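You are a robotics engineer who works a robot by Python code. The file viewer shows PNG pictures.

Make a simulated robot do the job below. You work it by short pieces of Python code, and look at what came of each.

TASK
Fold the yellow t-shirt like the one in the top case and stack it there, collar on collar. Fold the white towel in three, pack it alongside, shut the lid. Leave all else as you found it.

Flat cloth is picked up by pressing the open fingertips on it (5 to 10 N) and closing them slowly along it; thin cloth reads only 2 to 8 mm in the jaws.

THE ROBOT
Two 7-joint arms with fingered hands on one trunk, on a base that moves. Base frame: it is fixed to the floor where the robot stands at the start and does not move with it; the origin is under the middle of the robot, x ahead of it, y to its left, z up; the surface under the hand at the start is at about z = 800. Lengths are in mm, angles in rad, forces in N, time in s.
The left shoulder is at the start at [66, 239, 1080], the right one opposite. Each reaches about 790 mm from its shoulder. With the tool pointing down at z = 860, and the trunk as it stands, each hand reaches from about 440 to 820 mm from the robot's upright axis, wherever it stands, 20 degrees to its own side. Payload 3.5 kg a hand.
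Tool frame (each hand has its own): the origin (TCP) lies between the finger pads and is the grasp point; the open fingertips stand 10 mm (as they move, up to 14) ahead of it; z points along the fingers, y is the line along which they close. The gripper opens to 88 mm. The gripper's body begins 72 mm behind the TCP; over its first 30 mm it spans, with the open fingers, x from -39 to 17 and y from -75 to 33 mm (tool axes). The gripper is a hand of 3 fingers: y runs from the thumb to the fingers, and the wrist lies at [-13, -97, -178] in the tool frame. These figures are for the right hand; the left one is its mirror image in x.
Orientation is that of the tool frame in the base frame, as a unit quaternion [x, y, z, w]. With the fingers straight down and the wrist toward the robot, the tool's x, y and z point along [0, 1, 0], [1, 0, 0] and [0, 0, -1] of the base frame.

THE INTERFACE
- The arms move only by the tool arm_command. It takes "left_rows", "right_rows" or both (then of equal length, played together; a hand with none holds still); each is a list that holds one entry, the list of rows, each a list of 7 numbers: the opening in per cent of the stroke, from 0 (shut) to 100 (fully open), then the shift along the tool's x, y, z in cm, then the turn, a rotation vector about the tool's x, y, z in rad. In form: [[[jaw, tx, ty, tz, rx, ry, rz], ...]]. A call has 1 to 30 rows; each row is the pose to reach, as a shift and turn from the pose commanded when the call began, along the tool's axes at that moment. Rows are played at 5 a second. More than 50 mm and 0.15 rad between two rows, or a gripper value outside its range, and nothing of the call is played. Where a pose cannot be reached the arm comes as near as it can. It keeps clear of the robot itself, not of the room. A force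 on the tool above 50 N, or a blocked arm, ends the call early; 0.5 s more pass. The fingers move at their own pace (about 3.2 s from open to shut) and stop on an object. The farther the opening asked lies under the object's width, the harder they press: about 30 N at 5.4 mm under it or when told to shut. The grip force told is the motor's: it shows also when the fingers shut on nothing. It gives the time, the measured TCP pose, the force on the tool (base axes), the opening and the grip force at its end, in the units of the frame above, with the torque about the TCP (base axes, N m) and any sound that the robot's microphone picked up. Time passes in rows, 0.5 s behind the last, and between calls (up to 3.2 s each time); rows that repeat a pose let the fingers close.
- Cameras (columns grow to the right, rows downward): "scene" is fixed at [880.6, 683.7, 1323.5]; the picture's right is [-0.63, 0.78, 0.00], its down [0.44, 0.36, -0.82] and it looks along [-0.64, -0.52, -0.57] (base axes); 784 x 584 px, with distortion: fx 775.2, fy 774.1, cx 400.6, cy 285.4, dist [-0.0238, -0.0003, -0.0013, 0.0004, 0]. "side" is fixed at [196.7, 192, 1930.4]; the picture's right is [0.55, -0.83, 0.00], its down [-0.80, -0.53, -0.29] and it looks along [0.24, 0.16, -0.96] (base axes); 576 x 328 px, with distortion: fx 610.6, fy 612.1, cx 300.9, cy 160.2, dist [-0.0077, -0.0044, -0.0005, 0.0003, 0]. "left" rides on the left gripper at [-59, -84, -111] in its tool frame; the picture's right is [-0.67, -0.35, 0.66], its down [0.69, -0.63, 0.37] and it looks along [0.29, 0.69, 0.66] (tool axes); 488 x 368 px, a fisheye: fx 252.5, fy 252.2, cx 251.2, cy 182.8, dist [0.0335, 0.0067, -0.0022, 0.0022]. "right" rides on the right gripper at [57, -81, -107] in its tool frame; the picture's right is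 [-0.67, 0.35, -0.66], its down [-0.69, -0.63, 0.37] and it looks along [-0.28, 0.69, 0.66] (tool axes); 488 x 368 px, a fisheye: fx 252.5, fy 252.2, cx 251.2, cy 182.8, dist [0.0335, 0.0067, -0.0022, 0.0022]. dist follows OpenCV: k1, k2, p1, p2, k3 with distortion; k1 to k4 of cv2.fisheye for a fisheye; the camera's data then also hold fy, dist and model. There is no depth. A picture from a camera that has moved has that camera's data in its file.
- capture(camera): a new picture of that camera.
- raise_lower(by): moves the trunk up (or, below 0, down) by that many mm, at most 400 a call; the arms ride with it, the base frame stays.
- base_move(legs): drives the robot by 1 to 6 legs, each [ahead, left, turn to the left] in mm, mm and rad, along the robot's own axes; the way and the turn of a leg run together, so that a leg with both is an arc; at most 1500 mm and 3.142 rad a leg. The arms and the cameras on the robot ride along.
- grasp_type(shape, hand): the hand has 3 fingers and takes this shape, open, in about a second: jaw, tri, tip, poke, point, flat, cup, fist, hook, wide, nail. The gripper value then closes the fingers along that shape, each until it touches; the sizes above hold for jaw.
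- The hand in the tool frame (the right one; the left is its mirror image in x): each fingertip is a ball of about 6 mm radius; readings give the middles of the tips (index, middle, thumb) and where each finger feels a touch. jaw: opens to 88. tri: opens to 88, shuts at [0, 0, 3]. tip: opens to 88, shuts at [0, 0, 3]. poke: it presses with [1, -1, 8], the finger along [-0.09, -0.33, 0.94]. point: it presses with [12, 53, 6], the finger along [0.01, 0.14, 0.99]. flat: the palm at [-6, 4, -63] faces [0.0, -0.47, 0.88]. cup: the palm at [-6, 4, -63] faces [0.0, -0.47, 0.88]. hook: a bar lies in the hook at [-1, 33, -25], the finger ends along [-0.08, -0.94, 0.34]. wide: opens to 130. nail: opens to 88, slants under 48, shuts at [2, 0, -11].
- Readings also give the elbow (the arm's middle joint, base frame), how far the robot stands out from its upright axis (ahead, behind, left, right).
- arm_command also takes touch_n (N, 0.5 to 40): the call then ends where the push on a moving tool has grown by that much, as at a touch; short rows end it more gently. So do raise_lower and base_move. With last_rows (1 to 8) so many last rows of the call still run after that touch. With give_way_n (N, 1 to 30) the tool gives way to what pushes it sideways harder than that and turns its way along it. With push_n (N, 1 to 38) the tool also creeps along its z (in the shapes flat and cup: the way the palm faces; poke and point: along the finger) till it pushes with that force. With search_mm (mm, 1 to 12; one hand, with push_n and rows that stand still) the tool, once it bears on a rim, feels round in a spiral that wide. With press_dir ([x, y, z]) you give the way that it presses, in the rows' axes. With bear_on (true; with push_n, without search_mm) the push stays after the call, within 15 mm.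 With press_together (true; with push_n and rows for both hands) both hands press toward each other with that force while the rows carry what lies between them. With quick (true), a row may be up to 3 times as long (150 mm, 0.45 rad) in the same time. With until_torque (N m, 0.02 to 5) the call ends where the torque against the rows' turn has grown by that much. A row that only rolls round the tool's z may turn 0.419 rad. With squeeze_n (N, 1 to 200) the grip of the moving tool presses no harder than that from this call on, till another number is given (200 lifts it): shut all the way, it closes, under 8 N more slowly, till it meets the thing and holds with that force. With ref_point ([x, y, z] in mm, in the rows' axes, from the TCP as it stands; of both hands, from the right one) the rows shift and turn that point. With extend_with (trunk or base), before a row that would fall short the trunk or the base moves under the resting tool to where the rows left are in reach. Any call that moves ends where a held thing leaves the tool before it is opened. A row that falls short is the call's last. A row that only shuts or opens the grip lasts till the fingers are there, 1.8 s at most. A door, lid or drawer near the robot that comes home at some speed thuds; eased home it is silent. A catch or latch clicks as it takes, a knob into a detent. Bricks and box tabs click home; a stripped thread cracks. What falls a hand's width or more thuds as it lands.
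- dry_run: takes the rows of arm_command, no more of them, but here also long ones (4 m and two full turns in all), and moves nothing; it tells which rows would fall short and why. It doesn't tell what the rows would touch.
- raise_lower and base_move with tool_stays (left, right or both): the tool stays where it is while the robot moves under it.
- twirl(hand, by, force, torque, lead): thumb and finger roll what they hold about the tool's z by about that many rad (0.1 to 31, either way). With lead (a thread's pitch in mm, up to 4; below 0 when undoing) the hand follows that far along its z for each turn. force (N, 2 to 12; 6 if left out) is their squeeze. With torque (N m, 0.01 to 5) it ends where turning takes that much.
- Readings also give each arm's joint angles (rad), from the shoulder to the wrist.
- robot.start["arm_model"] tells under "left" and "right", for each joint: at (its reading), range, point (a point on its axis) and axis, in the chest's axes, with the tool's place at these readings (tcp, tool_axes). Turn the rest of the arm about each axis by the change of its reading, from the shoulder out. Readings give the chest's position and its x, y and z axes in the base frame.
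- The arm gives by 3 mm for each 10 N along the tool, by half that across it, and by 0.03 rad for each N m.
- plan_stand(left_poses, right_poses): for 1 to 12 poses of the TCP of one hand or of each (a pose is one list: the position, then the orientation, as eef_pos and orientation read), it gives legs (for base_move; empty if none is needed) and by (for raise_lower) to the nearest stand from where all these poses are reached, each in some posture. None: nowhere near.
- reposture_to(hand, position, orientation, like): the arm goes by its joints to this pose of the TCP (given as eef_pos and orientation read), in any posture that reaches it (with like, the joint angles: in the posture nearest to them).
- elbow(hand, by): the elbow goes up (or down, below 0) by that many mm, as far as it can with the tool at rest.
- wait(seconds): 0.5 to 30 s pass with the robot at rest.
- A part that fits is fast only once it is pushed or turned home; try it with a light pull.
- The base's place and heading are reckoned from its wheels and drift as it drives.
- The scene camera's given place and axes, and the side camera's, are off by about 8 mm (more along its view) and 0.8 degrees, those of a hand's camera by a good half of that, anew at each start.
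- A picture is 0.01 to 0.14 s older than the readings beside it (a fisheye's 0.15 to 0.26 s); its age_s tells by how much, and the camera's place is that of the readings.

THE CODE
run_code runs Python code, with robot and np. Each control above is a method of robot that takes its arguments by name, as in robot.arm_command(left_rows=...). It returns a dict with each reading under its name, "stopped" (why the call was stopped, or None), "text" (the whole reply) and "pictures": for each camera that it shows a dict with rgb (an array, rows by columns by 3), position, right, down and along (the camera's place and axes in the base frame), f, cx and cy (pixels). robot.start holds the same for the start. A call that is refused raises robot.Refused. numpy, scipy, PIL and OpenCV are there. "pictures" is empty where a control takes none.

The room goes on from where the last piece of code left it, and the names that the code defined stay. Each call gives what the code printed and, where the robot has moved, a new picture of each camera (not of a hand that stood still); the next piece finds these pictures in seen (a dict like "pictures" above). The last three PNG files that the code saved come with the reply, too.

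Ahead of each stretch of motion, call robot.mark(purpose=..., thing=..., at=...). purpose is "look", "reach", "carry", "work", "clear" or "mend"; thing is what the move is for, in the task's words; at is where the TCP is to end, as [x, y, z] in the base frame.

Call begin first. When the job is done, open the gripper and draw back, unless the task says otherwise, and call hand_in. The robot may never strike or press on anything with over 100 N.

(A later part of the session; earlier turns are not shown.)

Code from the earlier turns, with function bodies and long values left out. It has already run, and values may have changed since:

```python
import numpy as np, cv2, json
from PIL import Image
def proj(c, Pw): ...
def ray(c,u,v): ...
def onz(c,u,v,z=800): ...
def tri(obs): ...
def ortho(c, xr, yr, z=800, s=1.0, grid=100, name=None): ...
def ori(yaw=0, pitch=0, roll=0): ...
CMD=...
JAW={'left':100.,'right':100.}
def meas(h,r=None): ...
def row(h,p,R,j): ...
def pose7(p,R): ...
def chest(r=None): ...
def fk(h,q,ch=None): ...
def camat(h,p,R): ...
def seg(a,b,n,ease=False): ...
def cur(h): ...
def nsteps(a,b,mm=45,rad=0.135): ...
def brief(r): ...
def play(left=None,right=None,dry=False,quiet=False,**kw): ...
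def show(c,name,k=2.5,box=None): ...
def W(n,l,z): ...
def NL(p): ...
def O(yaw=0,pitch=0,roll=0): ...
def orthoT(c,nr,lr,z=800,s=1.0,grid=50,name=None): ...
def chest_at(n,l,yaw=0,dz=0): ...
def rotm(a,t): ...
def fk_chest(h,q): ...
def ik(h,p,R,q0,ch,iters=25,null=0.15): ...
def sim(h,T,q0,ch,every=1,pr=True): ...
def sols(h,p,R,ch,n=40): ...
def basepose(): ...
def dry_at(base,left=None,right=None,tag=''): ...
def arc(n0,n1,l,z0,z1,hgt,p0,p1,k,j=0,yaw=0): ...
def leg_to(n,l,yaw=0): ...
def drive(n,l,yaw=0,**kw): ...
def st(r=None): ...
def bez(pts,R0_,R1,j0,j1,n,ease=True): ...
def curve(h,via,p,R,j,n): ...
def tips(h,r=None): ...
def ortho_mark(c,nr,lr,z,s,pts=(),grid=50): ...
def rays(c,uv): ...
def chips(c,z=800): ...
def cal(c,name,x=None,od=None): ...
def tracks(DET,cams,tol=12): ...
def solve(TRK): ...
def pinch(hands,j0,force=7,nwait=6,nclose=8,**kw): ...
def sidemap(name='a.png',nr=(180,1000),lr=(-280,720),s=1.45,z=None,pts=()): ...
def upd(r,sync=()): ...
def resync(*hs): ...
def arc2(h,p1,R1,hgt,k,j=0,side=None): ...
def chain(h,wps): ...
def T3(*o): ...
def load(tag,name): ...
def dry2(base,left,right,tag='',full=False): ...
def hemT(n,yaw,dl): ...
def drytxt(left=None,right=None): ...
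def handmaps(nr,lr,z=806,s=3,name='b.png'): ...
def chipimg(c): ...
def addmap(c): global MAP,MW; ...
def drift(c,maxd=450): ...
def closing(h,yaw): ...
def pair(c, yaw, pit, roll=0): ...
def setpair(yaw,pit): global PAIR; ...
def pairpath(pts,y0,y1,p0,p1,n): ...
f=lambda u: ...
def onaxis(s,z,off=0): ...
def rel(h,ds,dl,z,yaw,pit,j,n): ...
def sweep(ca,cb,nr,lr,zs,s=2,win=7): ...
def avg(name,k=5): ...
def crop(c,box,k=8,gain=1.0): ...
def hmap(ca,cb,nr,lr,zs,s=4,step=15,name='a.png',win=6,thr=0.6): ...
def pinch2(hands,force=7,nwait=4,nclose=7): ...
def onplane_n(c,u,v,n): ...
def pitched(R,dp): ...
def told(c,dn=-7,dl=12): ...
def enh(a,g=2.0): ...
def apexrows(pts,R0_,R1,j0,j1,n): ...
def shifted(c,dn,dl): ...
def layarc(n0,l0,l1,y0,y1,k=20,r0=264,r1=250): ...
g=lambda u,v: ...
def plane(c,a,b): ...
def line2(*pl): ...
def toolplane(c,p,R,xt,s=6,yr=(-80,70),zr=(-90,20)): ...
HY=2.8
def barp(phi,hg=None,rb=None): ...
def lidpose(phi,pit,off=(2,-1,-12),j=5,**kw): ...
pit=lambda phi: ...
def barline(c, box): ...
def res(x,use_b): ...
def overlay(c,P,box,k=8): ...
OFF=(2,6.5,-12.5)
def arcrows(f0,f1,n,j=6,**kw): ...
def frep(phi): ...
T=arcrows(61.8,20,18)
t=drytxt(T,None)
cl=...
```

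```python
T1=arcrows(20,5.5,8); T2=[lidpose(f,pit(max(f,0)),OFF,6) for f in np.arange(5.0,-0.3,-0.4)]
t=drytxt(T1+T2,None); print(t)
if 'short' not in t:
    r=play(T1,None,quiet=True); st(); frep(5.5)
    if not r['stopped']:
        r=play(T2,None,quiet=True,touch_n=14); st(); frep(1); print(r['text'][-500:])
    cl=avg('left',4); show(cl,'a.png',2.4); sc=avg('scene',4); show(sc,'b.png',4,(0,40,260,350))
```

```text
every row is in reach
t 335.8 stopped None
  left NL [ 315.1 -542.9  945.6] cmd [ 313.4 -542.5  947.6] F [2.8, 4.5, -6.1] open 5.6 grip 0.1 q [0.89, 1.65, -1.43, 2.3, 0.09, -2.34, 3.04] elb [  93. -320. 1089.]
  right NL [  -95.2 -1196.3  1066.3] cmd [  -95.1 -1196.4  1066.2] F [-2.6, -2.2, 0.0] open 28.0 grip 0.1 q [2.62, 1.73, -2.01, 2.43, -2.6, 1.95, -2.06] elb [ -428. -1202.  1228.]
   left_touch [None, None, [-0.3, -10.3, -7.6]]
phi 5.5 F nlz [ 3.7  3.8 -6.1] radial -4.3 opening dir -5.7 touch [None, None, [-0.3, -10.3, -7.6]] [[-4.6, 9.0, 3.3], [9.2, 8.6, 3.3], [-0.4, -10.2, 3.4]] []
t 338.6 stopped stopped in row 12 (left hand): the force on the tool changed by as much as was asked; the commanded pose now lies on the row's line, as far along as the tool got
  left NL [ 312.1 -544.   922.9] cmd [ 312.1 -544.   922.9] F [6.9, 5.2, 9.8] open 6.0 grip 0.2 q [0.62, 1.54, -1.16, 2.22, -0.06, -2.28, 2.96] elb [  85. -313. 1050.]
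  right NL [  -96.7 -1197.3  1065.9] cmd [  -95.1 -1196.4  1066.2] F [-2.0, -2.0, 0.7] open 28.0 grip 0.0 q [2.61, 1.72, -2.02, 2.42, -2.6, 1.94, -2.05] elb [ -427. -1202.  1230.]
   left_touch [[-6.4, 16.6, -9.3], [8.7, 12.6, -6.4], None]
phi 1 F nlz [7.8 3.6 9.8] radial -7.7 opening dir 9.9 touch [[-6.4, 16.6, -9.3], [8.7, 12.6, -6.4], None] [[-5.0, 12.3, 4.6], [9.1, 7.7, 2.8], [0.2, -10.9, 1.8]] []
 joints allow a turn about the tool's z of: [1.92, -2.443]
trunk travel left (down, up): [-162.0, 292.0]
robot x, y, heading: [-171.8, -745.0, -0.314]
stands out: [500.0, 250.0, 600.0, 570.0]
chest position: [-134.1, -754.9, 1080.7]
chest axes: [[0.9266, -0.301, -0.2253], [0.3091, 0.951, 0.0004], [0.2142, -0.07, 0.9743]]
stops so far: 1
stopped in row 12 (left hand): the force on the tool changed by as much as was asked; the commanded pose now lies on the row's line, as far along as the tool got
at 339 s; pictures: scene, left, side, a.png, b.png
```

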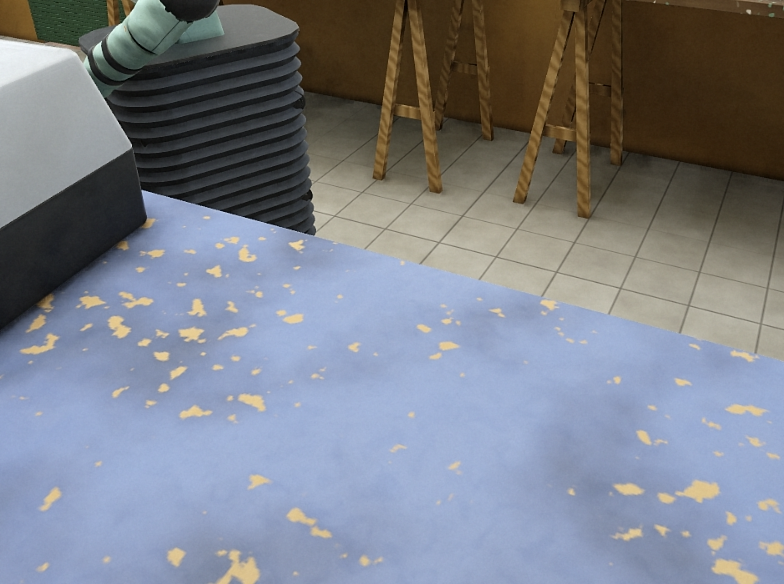

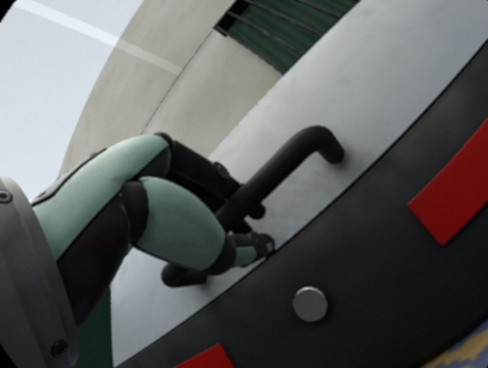

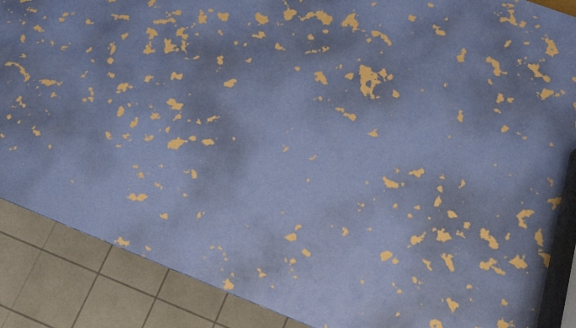

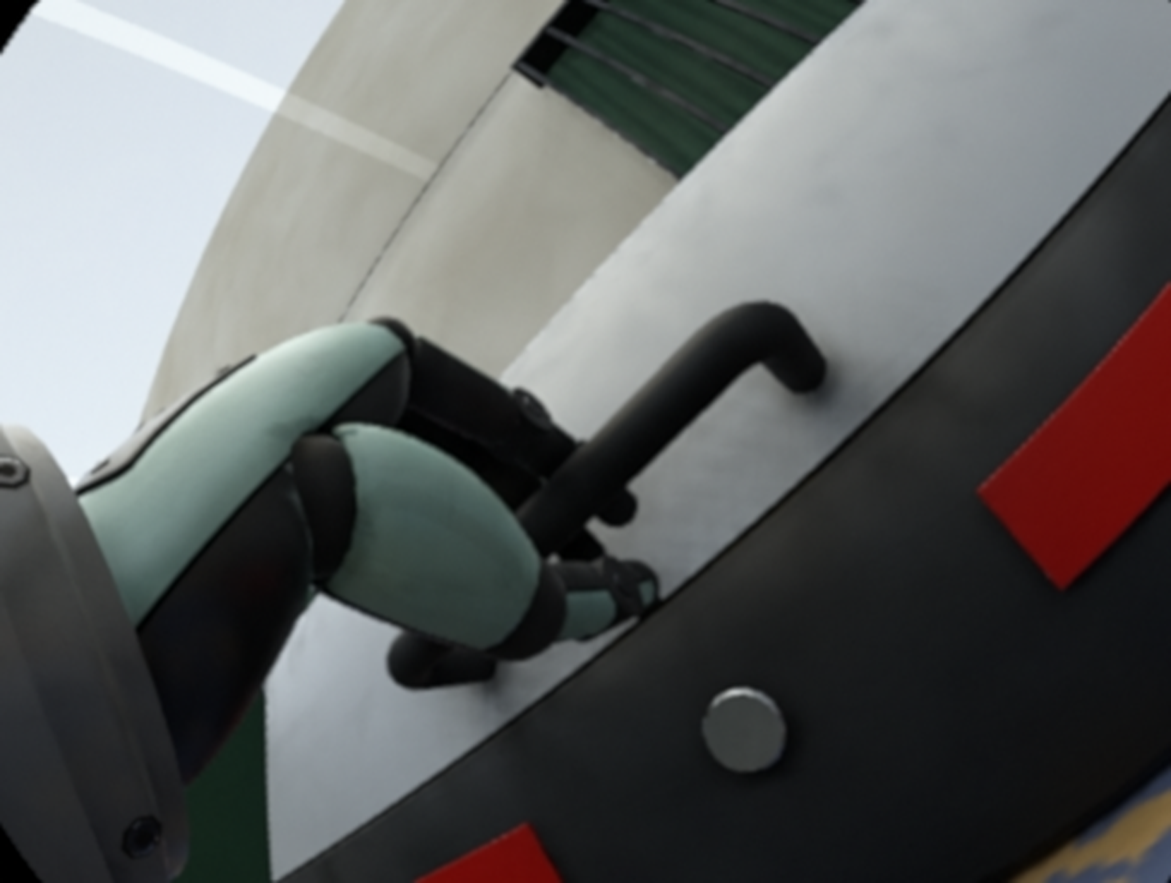

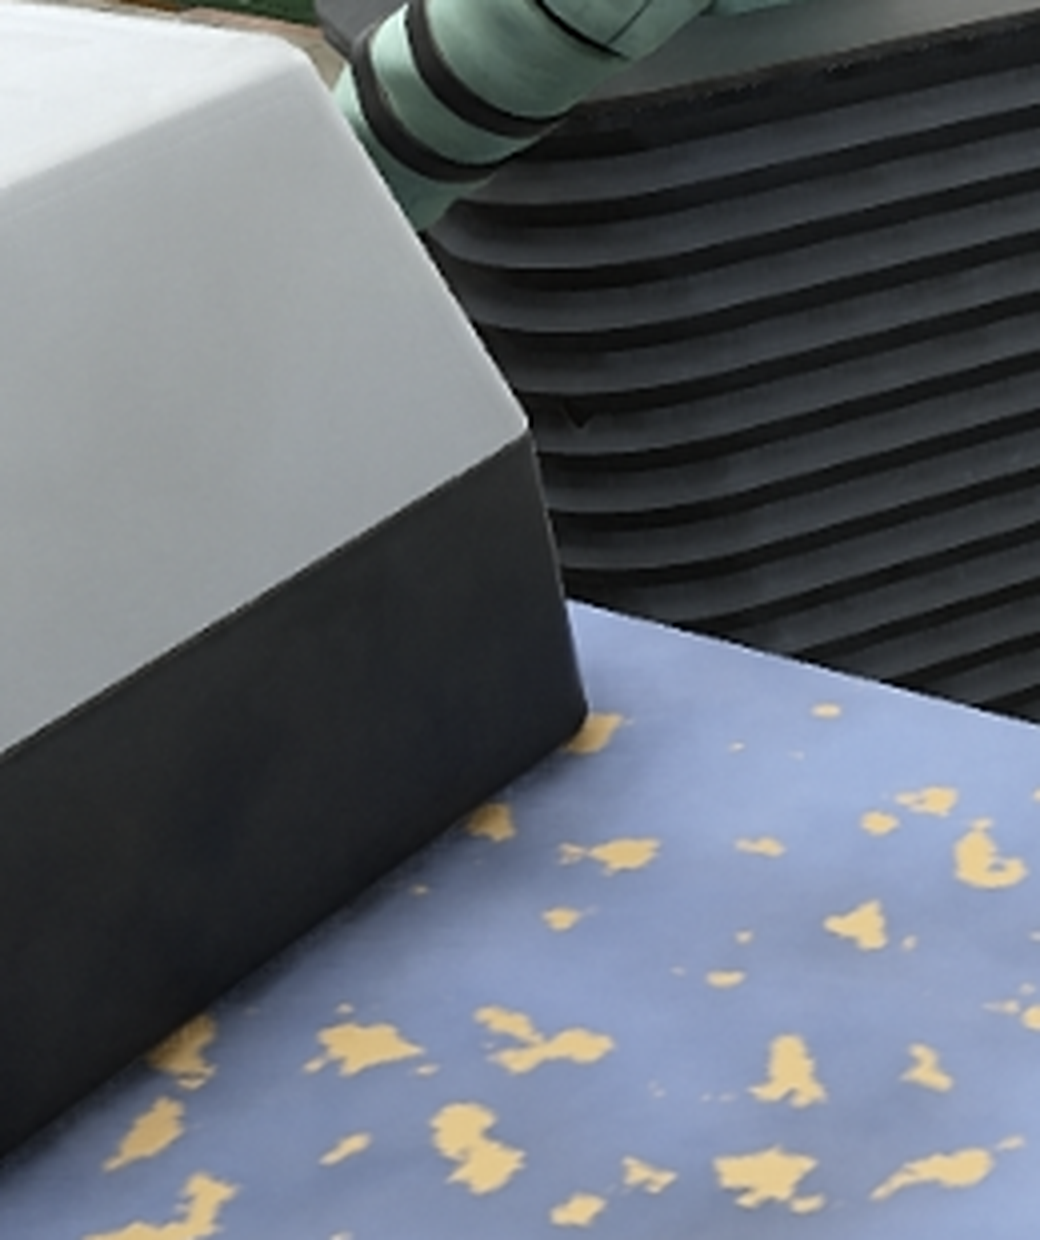

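```python
print([l for l in r['text'].split('\n') if any(k in l.lower() for k in('sound','click','thud','micro'))])
JAW['left']=6
p0,Rc=CMD['left']
a=p0+Rc.apply([0,6,1]); T=seg((p0,Rc,6),(a,Rc,12),1)+seg((a,Rc,12),(a,Rc,36),4)
T+=bez([a,a+Rc.apply([0,0,-55]),W(225,-548,985)],Rc,O(HY,68),36,50,9)
t=drytxt(T,None); print(t)
if 'short' not in t:
    robot.mark(purpose='clear',thing='lid',at=list(map(float,T[-1][0])))
    r=play(T,None,quiet=True); st(); print([l for l in r['text'].split('\n') if any(k in l.lower() for k in('sound','click','thud','micro','touch'))])
    cl=avg('left',5); show(cl,'a.png',2.6); sc=avg('scene',5); show(sc,'b.png',4,(0,40,260,350))
    s0=load('000','scene'); Image.fromarray(np.hstack([s0['rgb'],sc['rgb']])).save('c.png')
```

```text
[]
left hand would fall short: row 12, 13, 14 (row 12: joint 4 at its end (1 is at the shoulder); short by 15.0 mm and 0.017 rad; the last pose is in reach with the trunk moved by 50.0 mm; with extend_with the robot looks for a place from whic
at 339 s; pictures: scene, side
```

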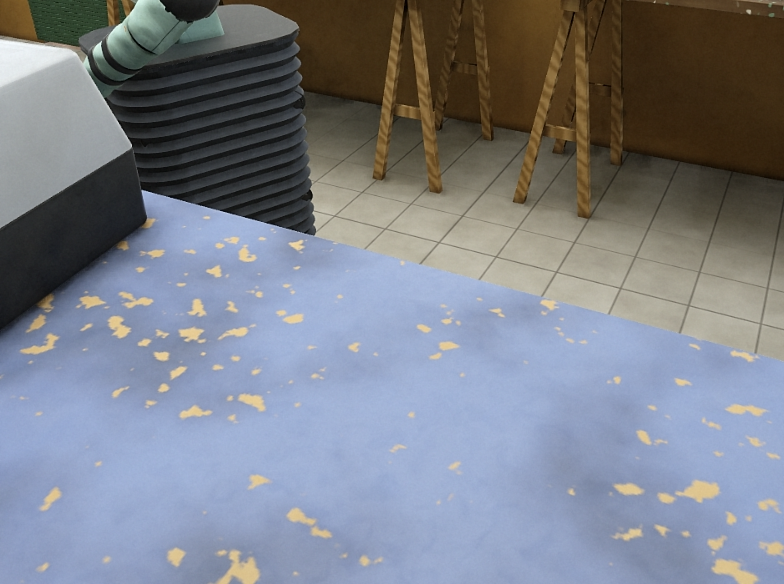

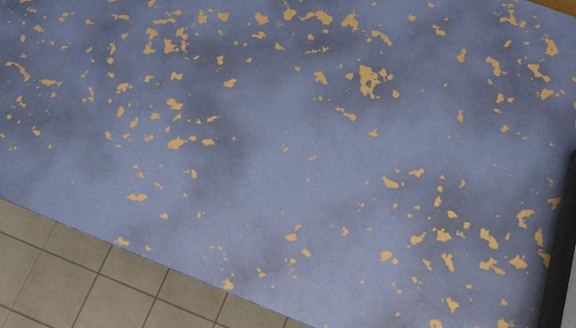

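```python
a=p0+Rc.apply([0,6,1]); T=seg((p0,Rc,6),(a,Rc,12),1)+seg((a,Rc,12),(a,Rc,38),4)
T+=seg(T[-1],(a+Rc.apply([0,0,-42]),Rc,60),5)
t=drytxt(T,None); print(t)
if 'short' not in t:
    robot.mark(purpose='clear',thing='lid',at=list(map(float,T[-1][0]+W(-140,0,0)-W(0,0,0))))
    r=play(T,None,quiet=True); st(); print([l for l in r['text'].split('\n') if any(k in l.lower() for k in('sound','click','thud','micro','touch'))])
    if not r['stopped'] and not r.get('left_touch'):
        r=drive(-465,-695,-30.2); st()
    cl=avg('left',5); show(cl,'a.png',2.6); sc=avg('scene',5); show(sc,'b.png',4,(0,40,260,350))
    s0=load('000','scene'); Image.fromarray(np.hstack([s0['rgb'],sc['rgb']])).save('c.png')
```

```text
every row is in reach
t 341.9 stopped None
  left NL [ 273.1 -545.5  935.4] cmd [ 273.9 -545.7  938.9] F [2.2, 4.3, -2.1] open 50.8 grip 0.0 q [0.39, 1.54, -0.95, 2.37, -0.09, -2.33, 2.87] elb [  66. -297. 1042.]
  right NL [  -95.9 -1197.1  1066.2] cmd [  -95.1 -1196.4  1066.2] F [-2.0, -1.9, 0.8] open 28.0 grip 0.0 q [2.61, 1.72, -2.02, 2.43, -2.6, 1.94, -2.05] elb [ -427. -1202.  1230.]
[]
base [-466. -691.    0.] -30.2 stopped None
t 343.8 stopped None
  left NL [ 133.6 -548.2  935. ] cmd [ 133.4 -545.   938.9] F [1.2, 2.5, -0.9] open 51.6 grip 0.0 q [0.39, 1.54, -0.95, 2.37, -0.09, -2.33, 2.87] elb [ -74. -300. 1042.]
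  right NL [ -233.7 -1200.9  1066. ] cmd [ -235.6 -1195.7  1066.2] F [-1.1, 0.0, -0.2] open 28.0 grip 0.2 q [2.61, 1.72, -2.02, 2.42, -2.6, 1.94, -2.05] elb [ -565. -1207.  1230.]
at 344 s; pictures: scene, right, left, side, a.png, b.png, c.png
```

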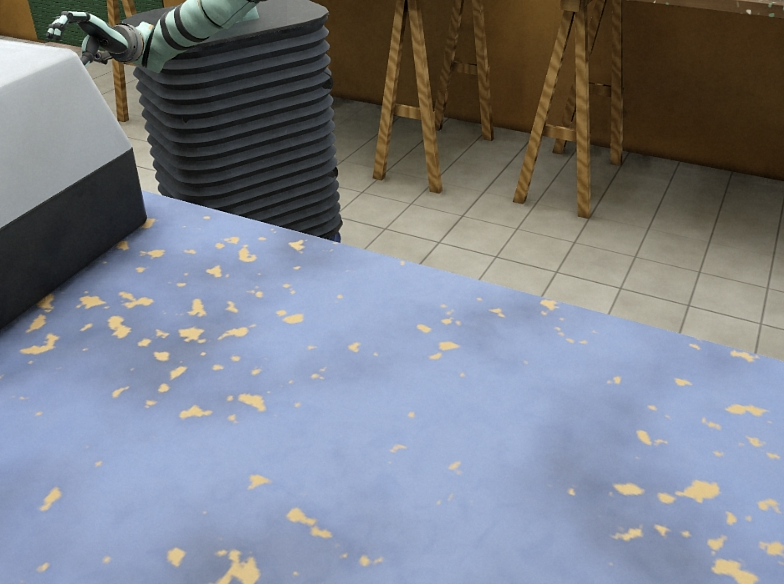

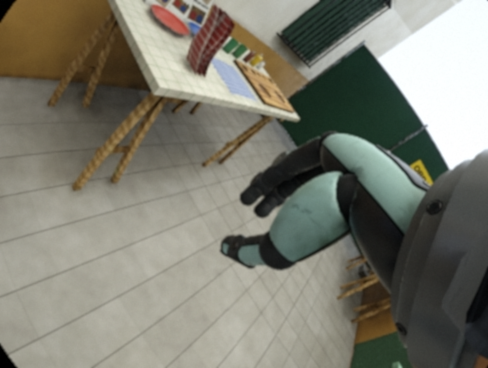

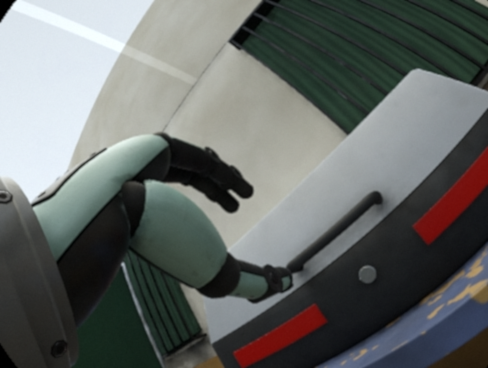

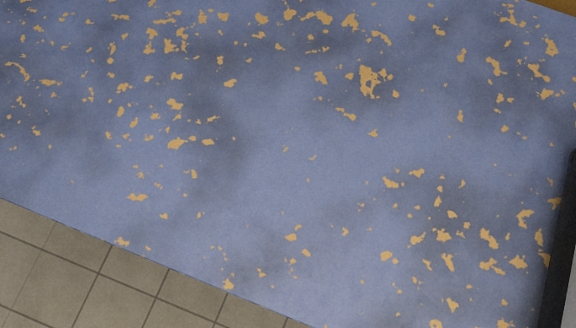

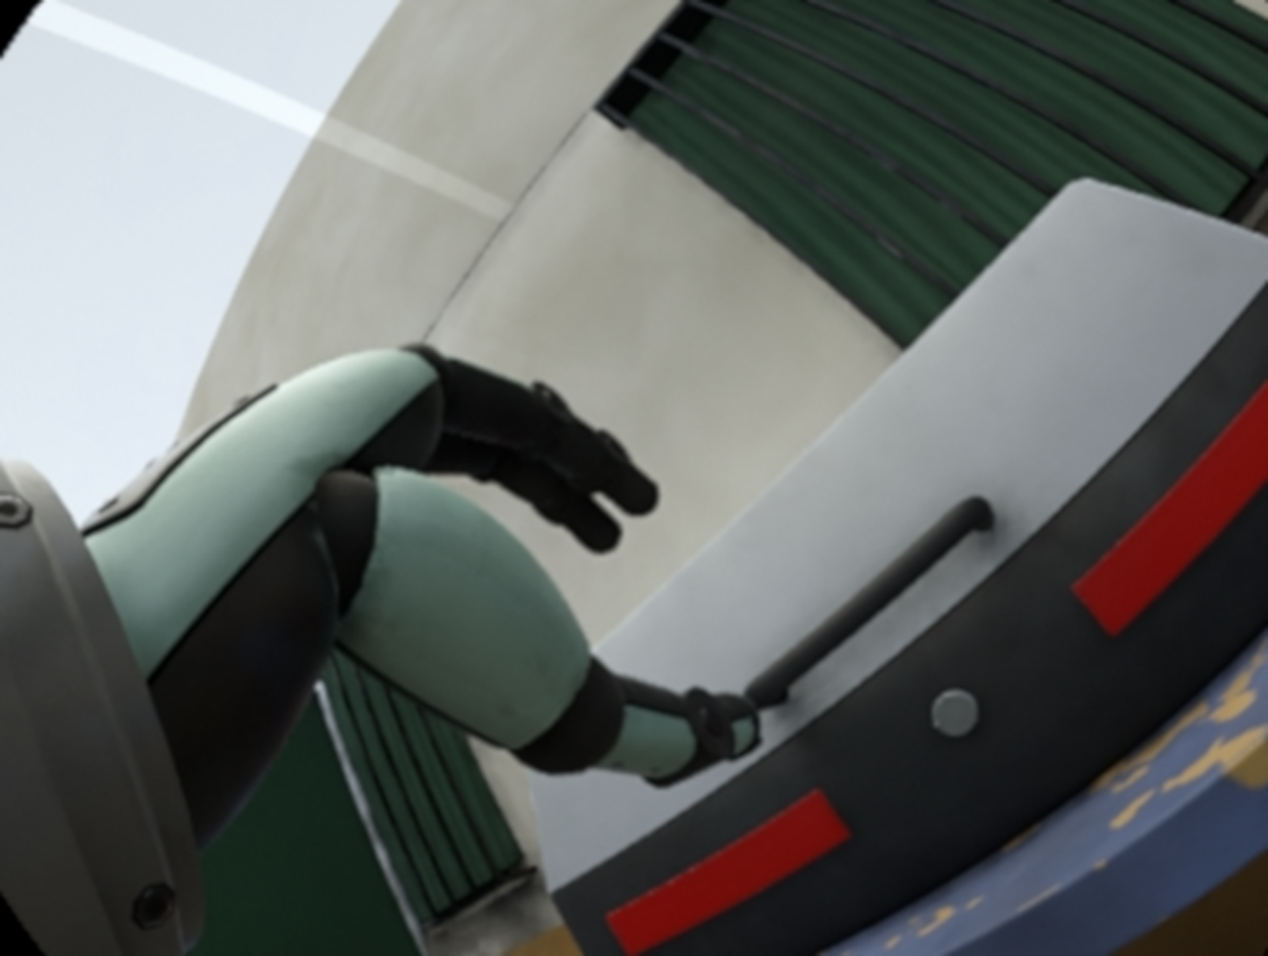

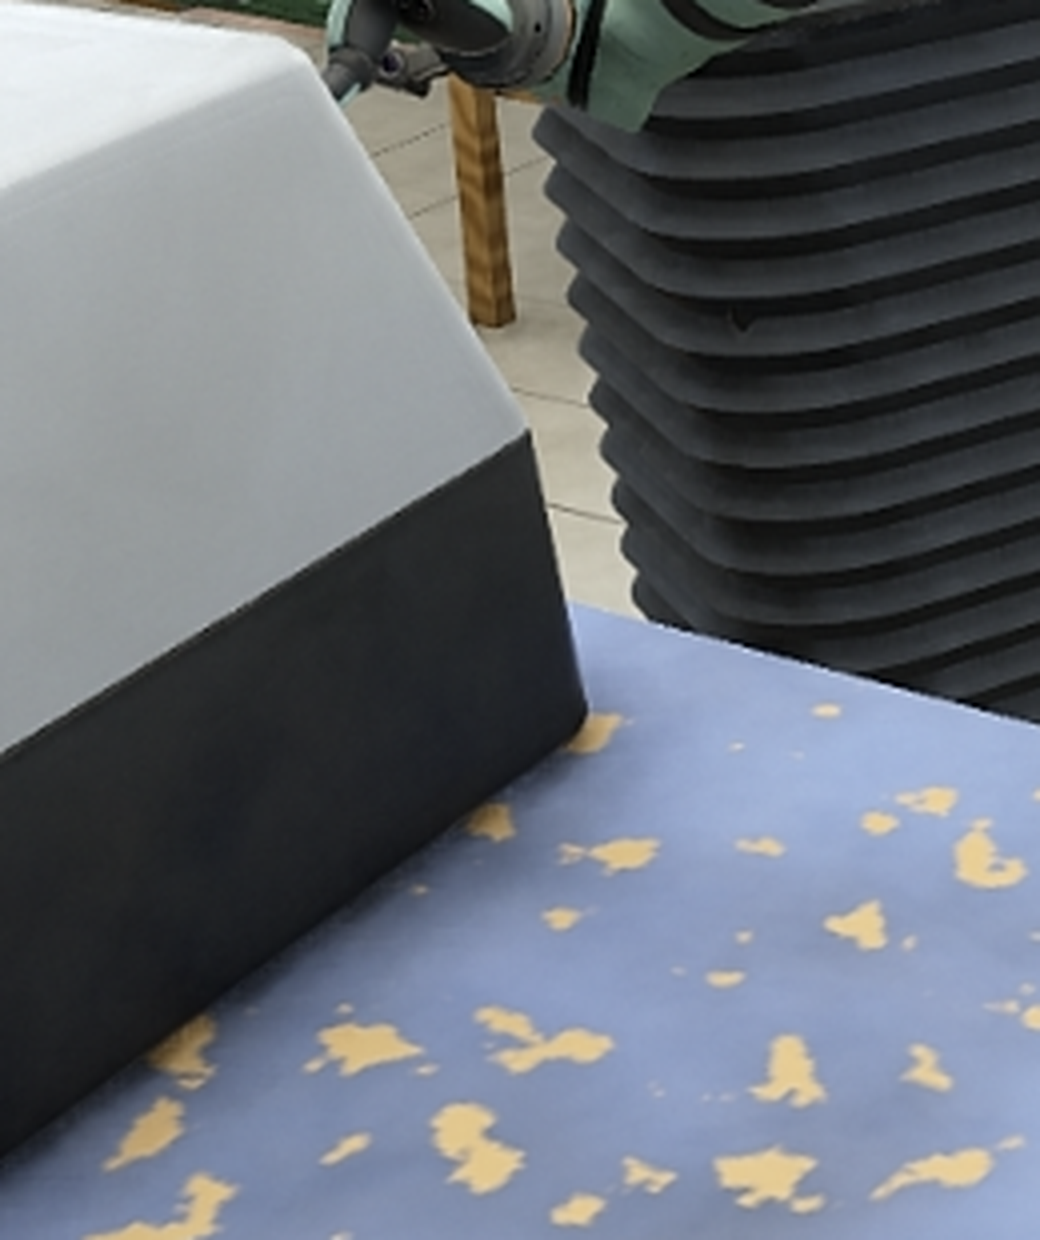

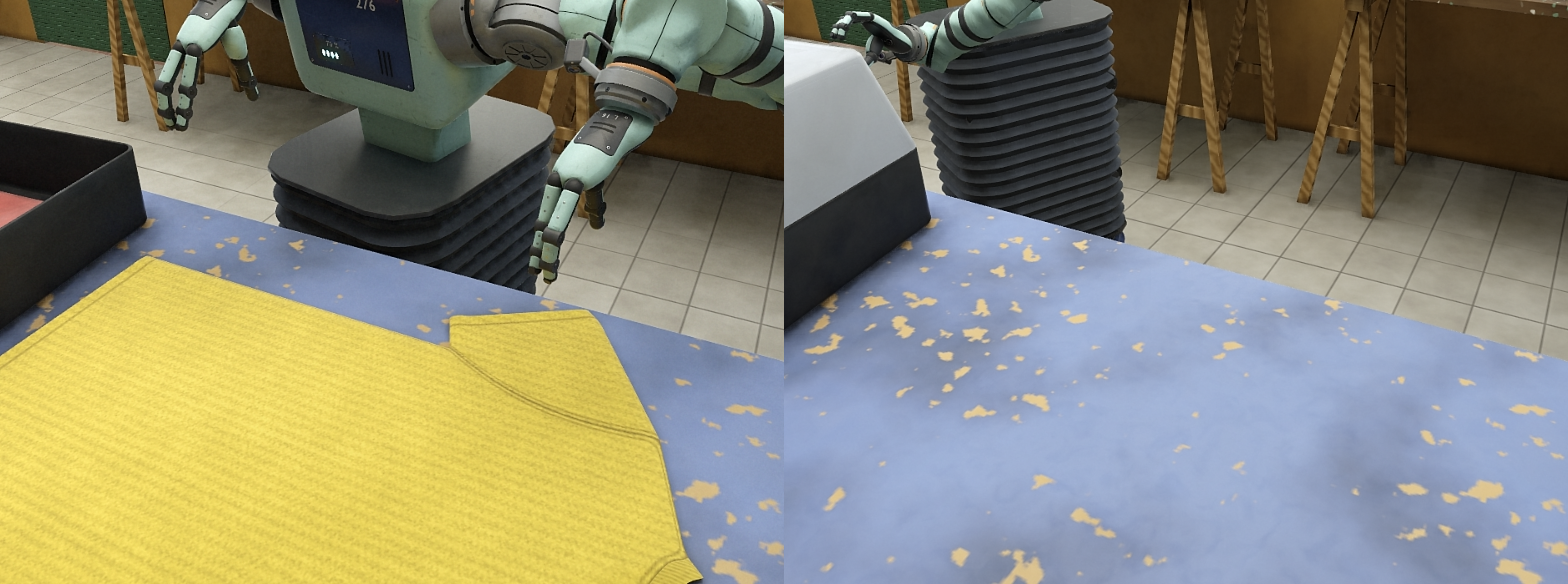

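Request:
hand_in()

```text
Handed in.
```

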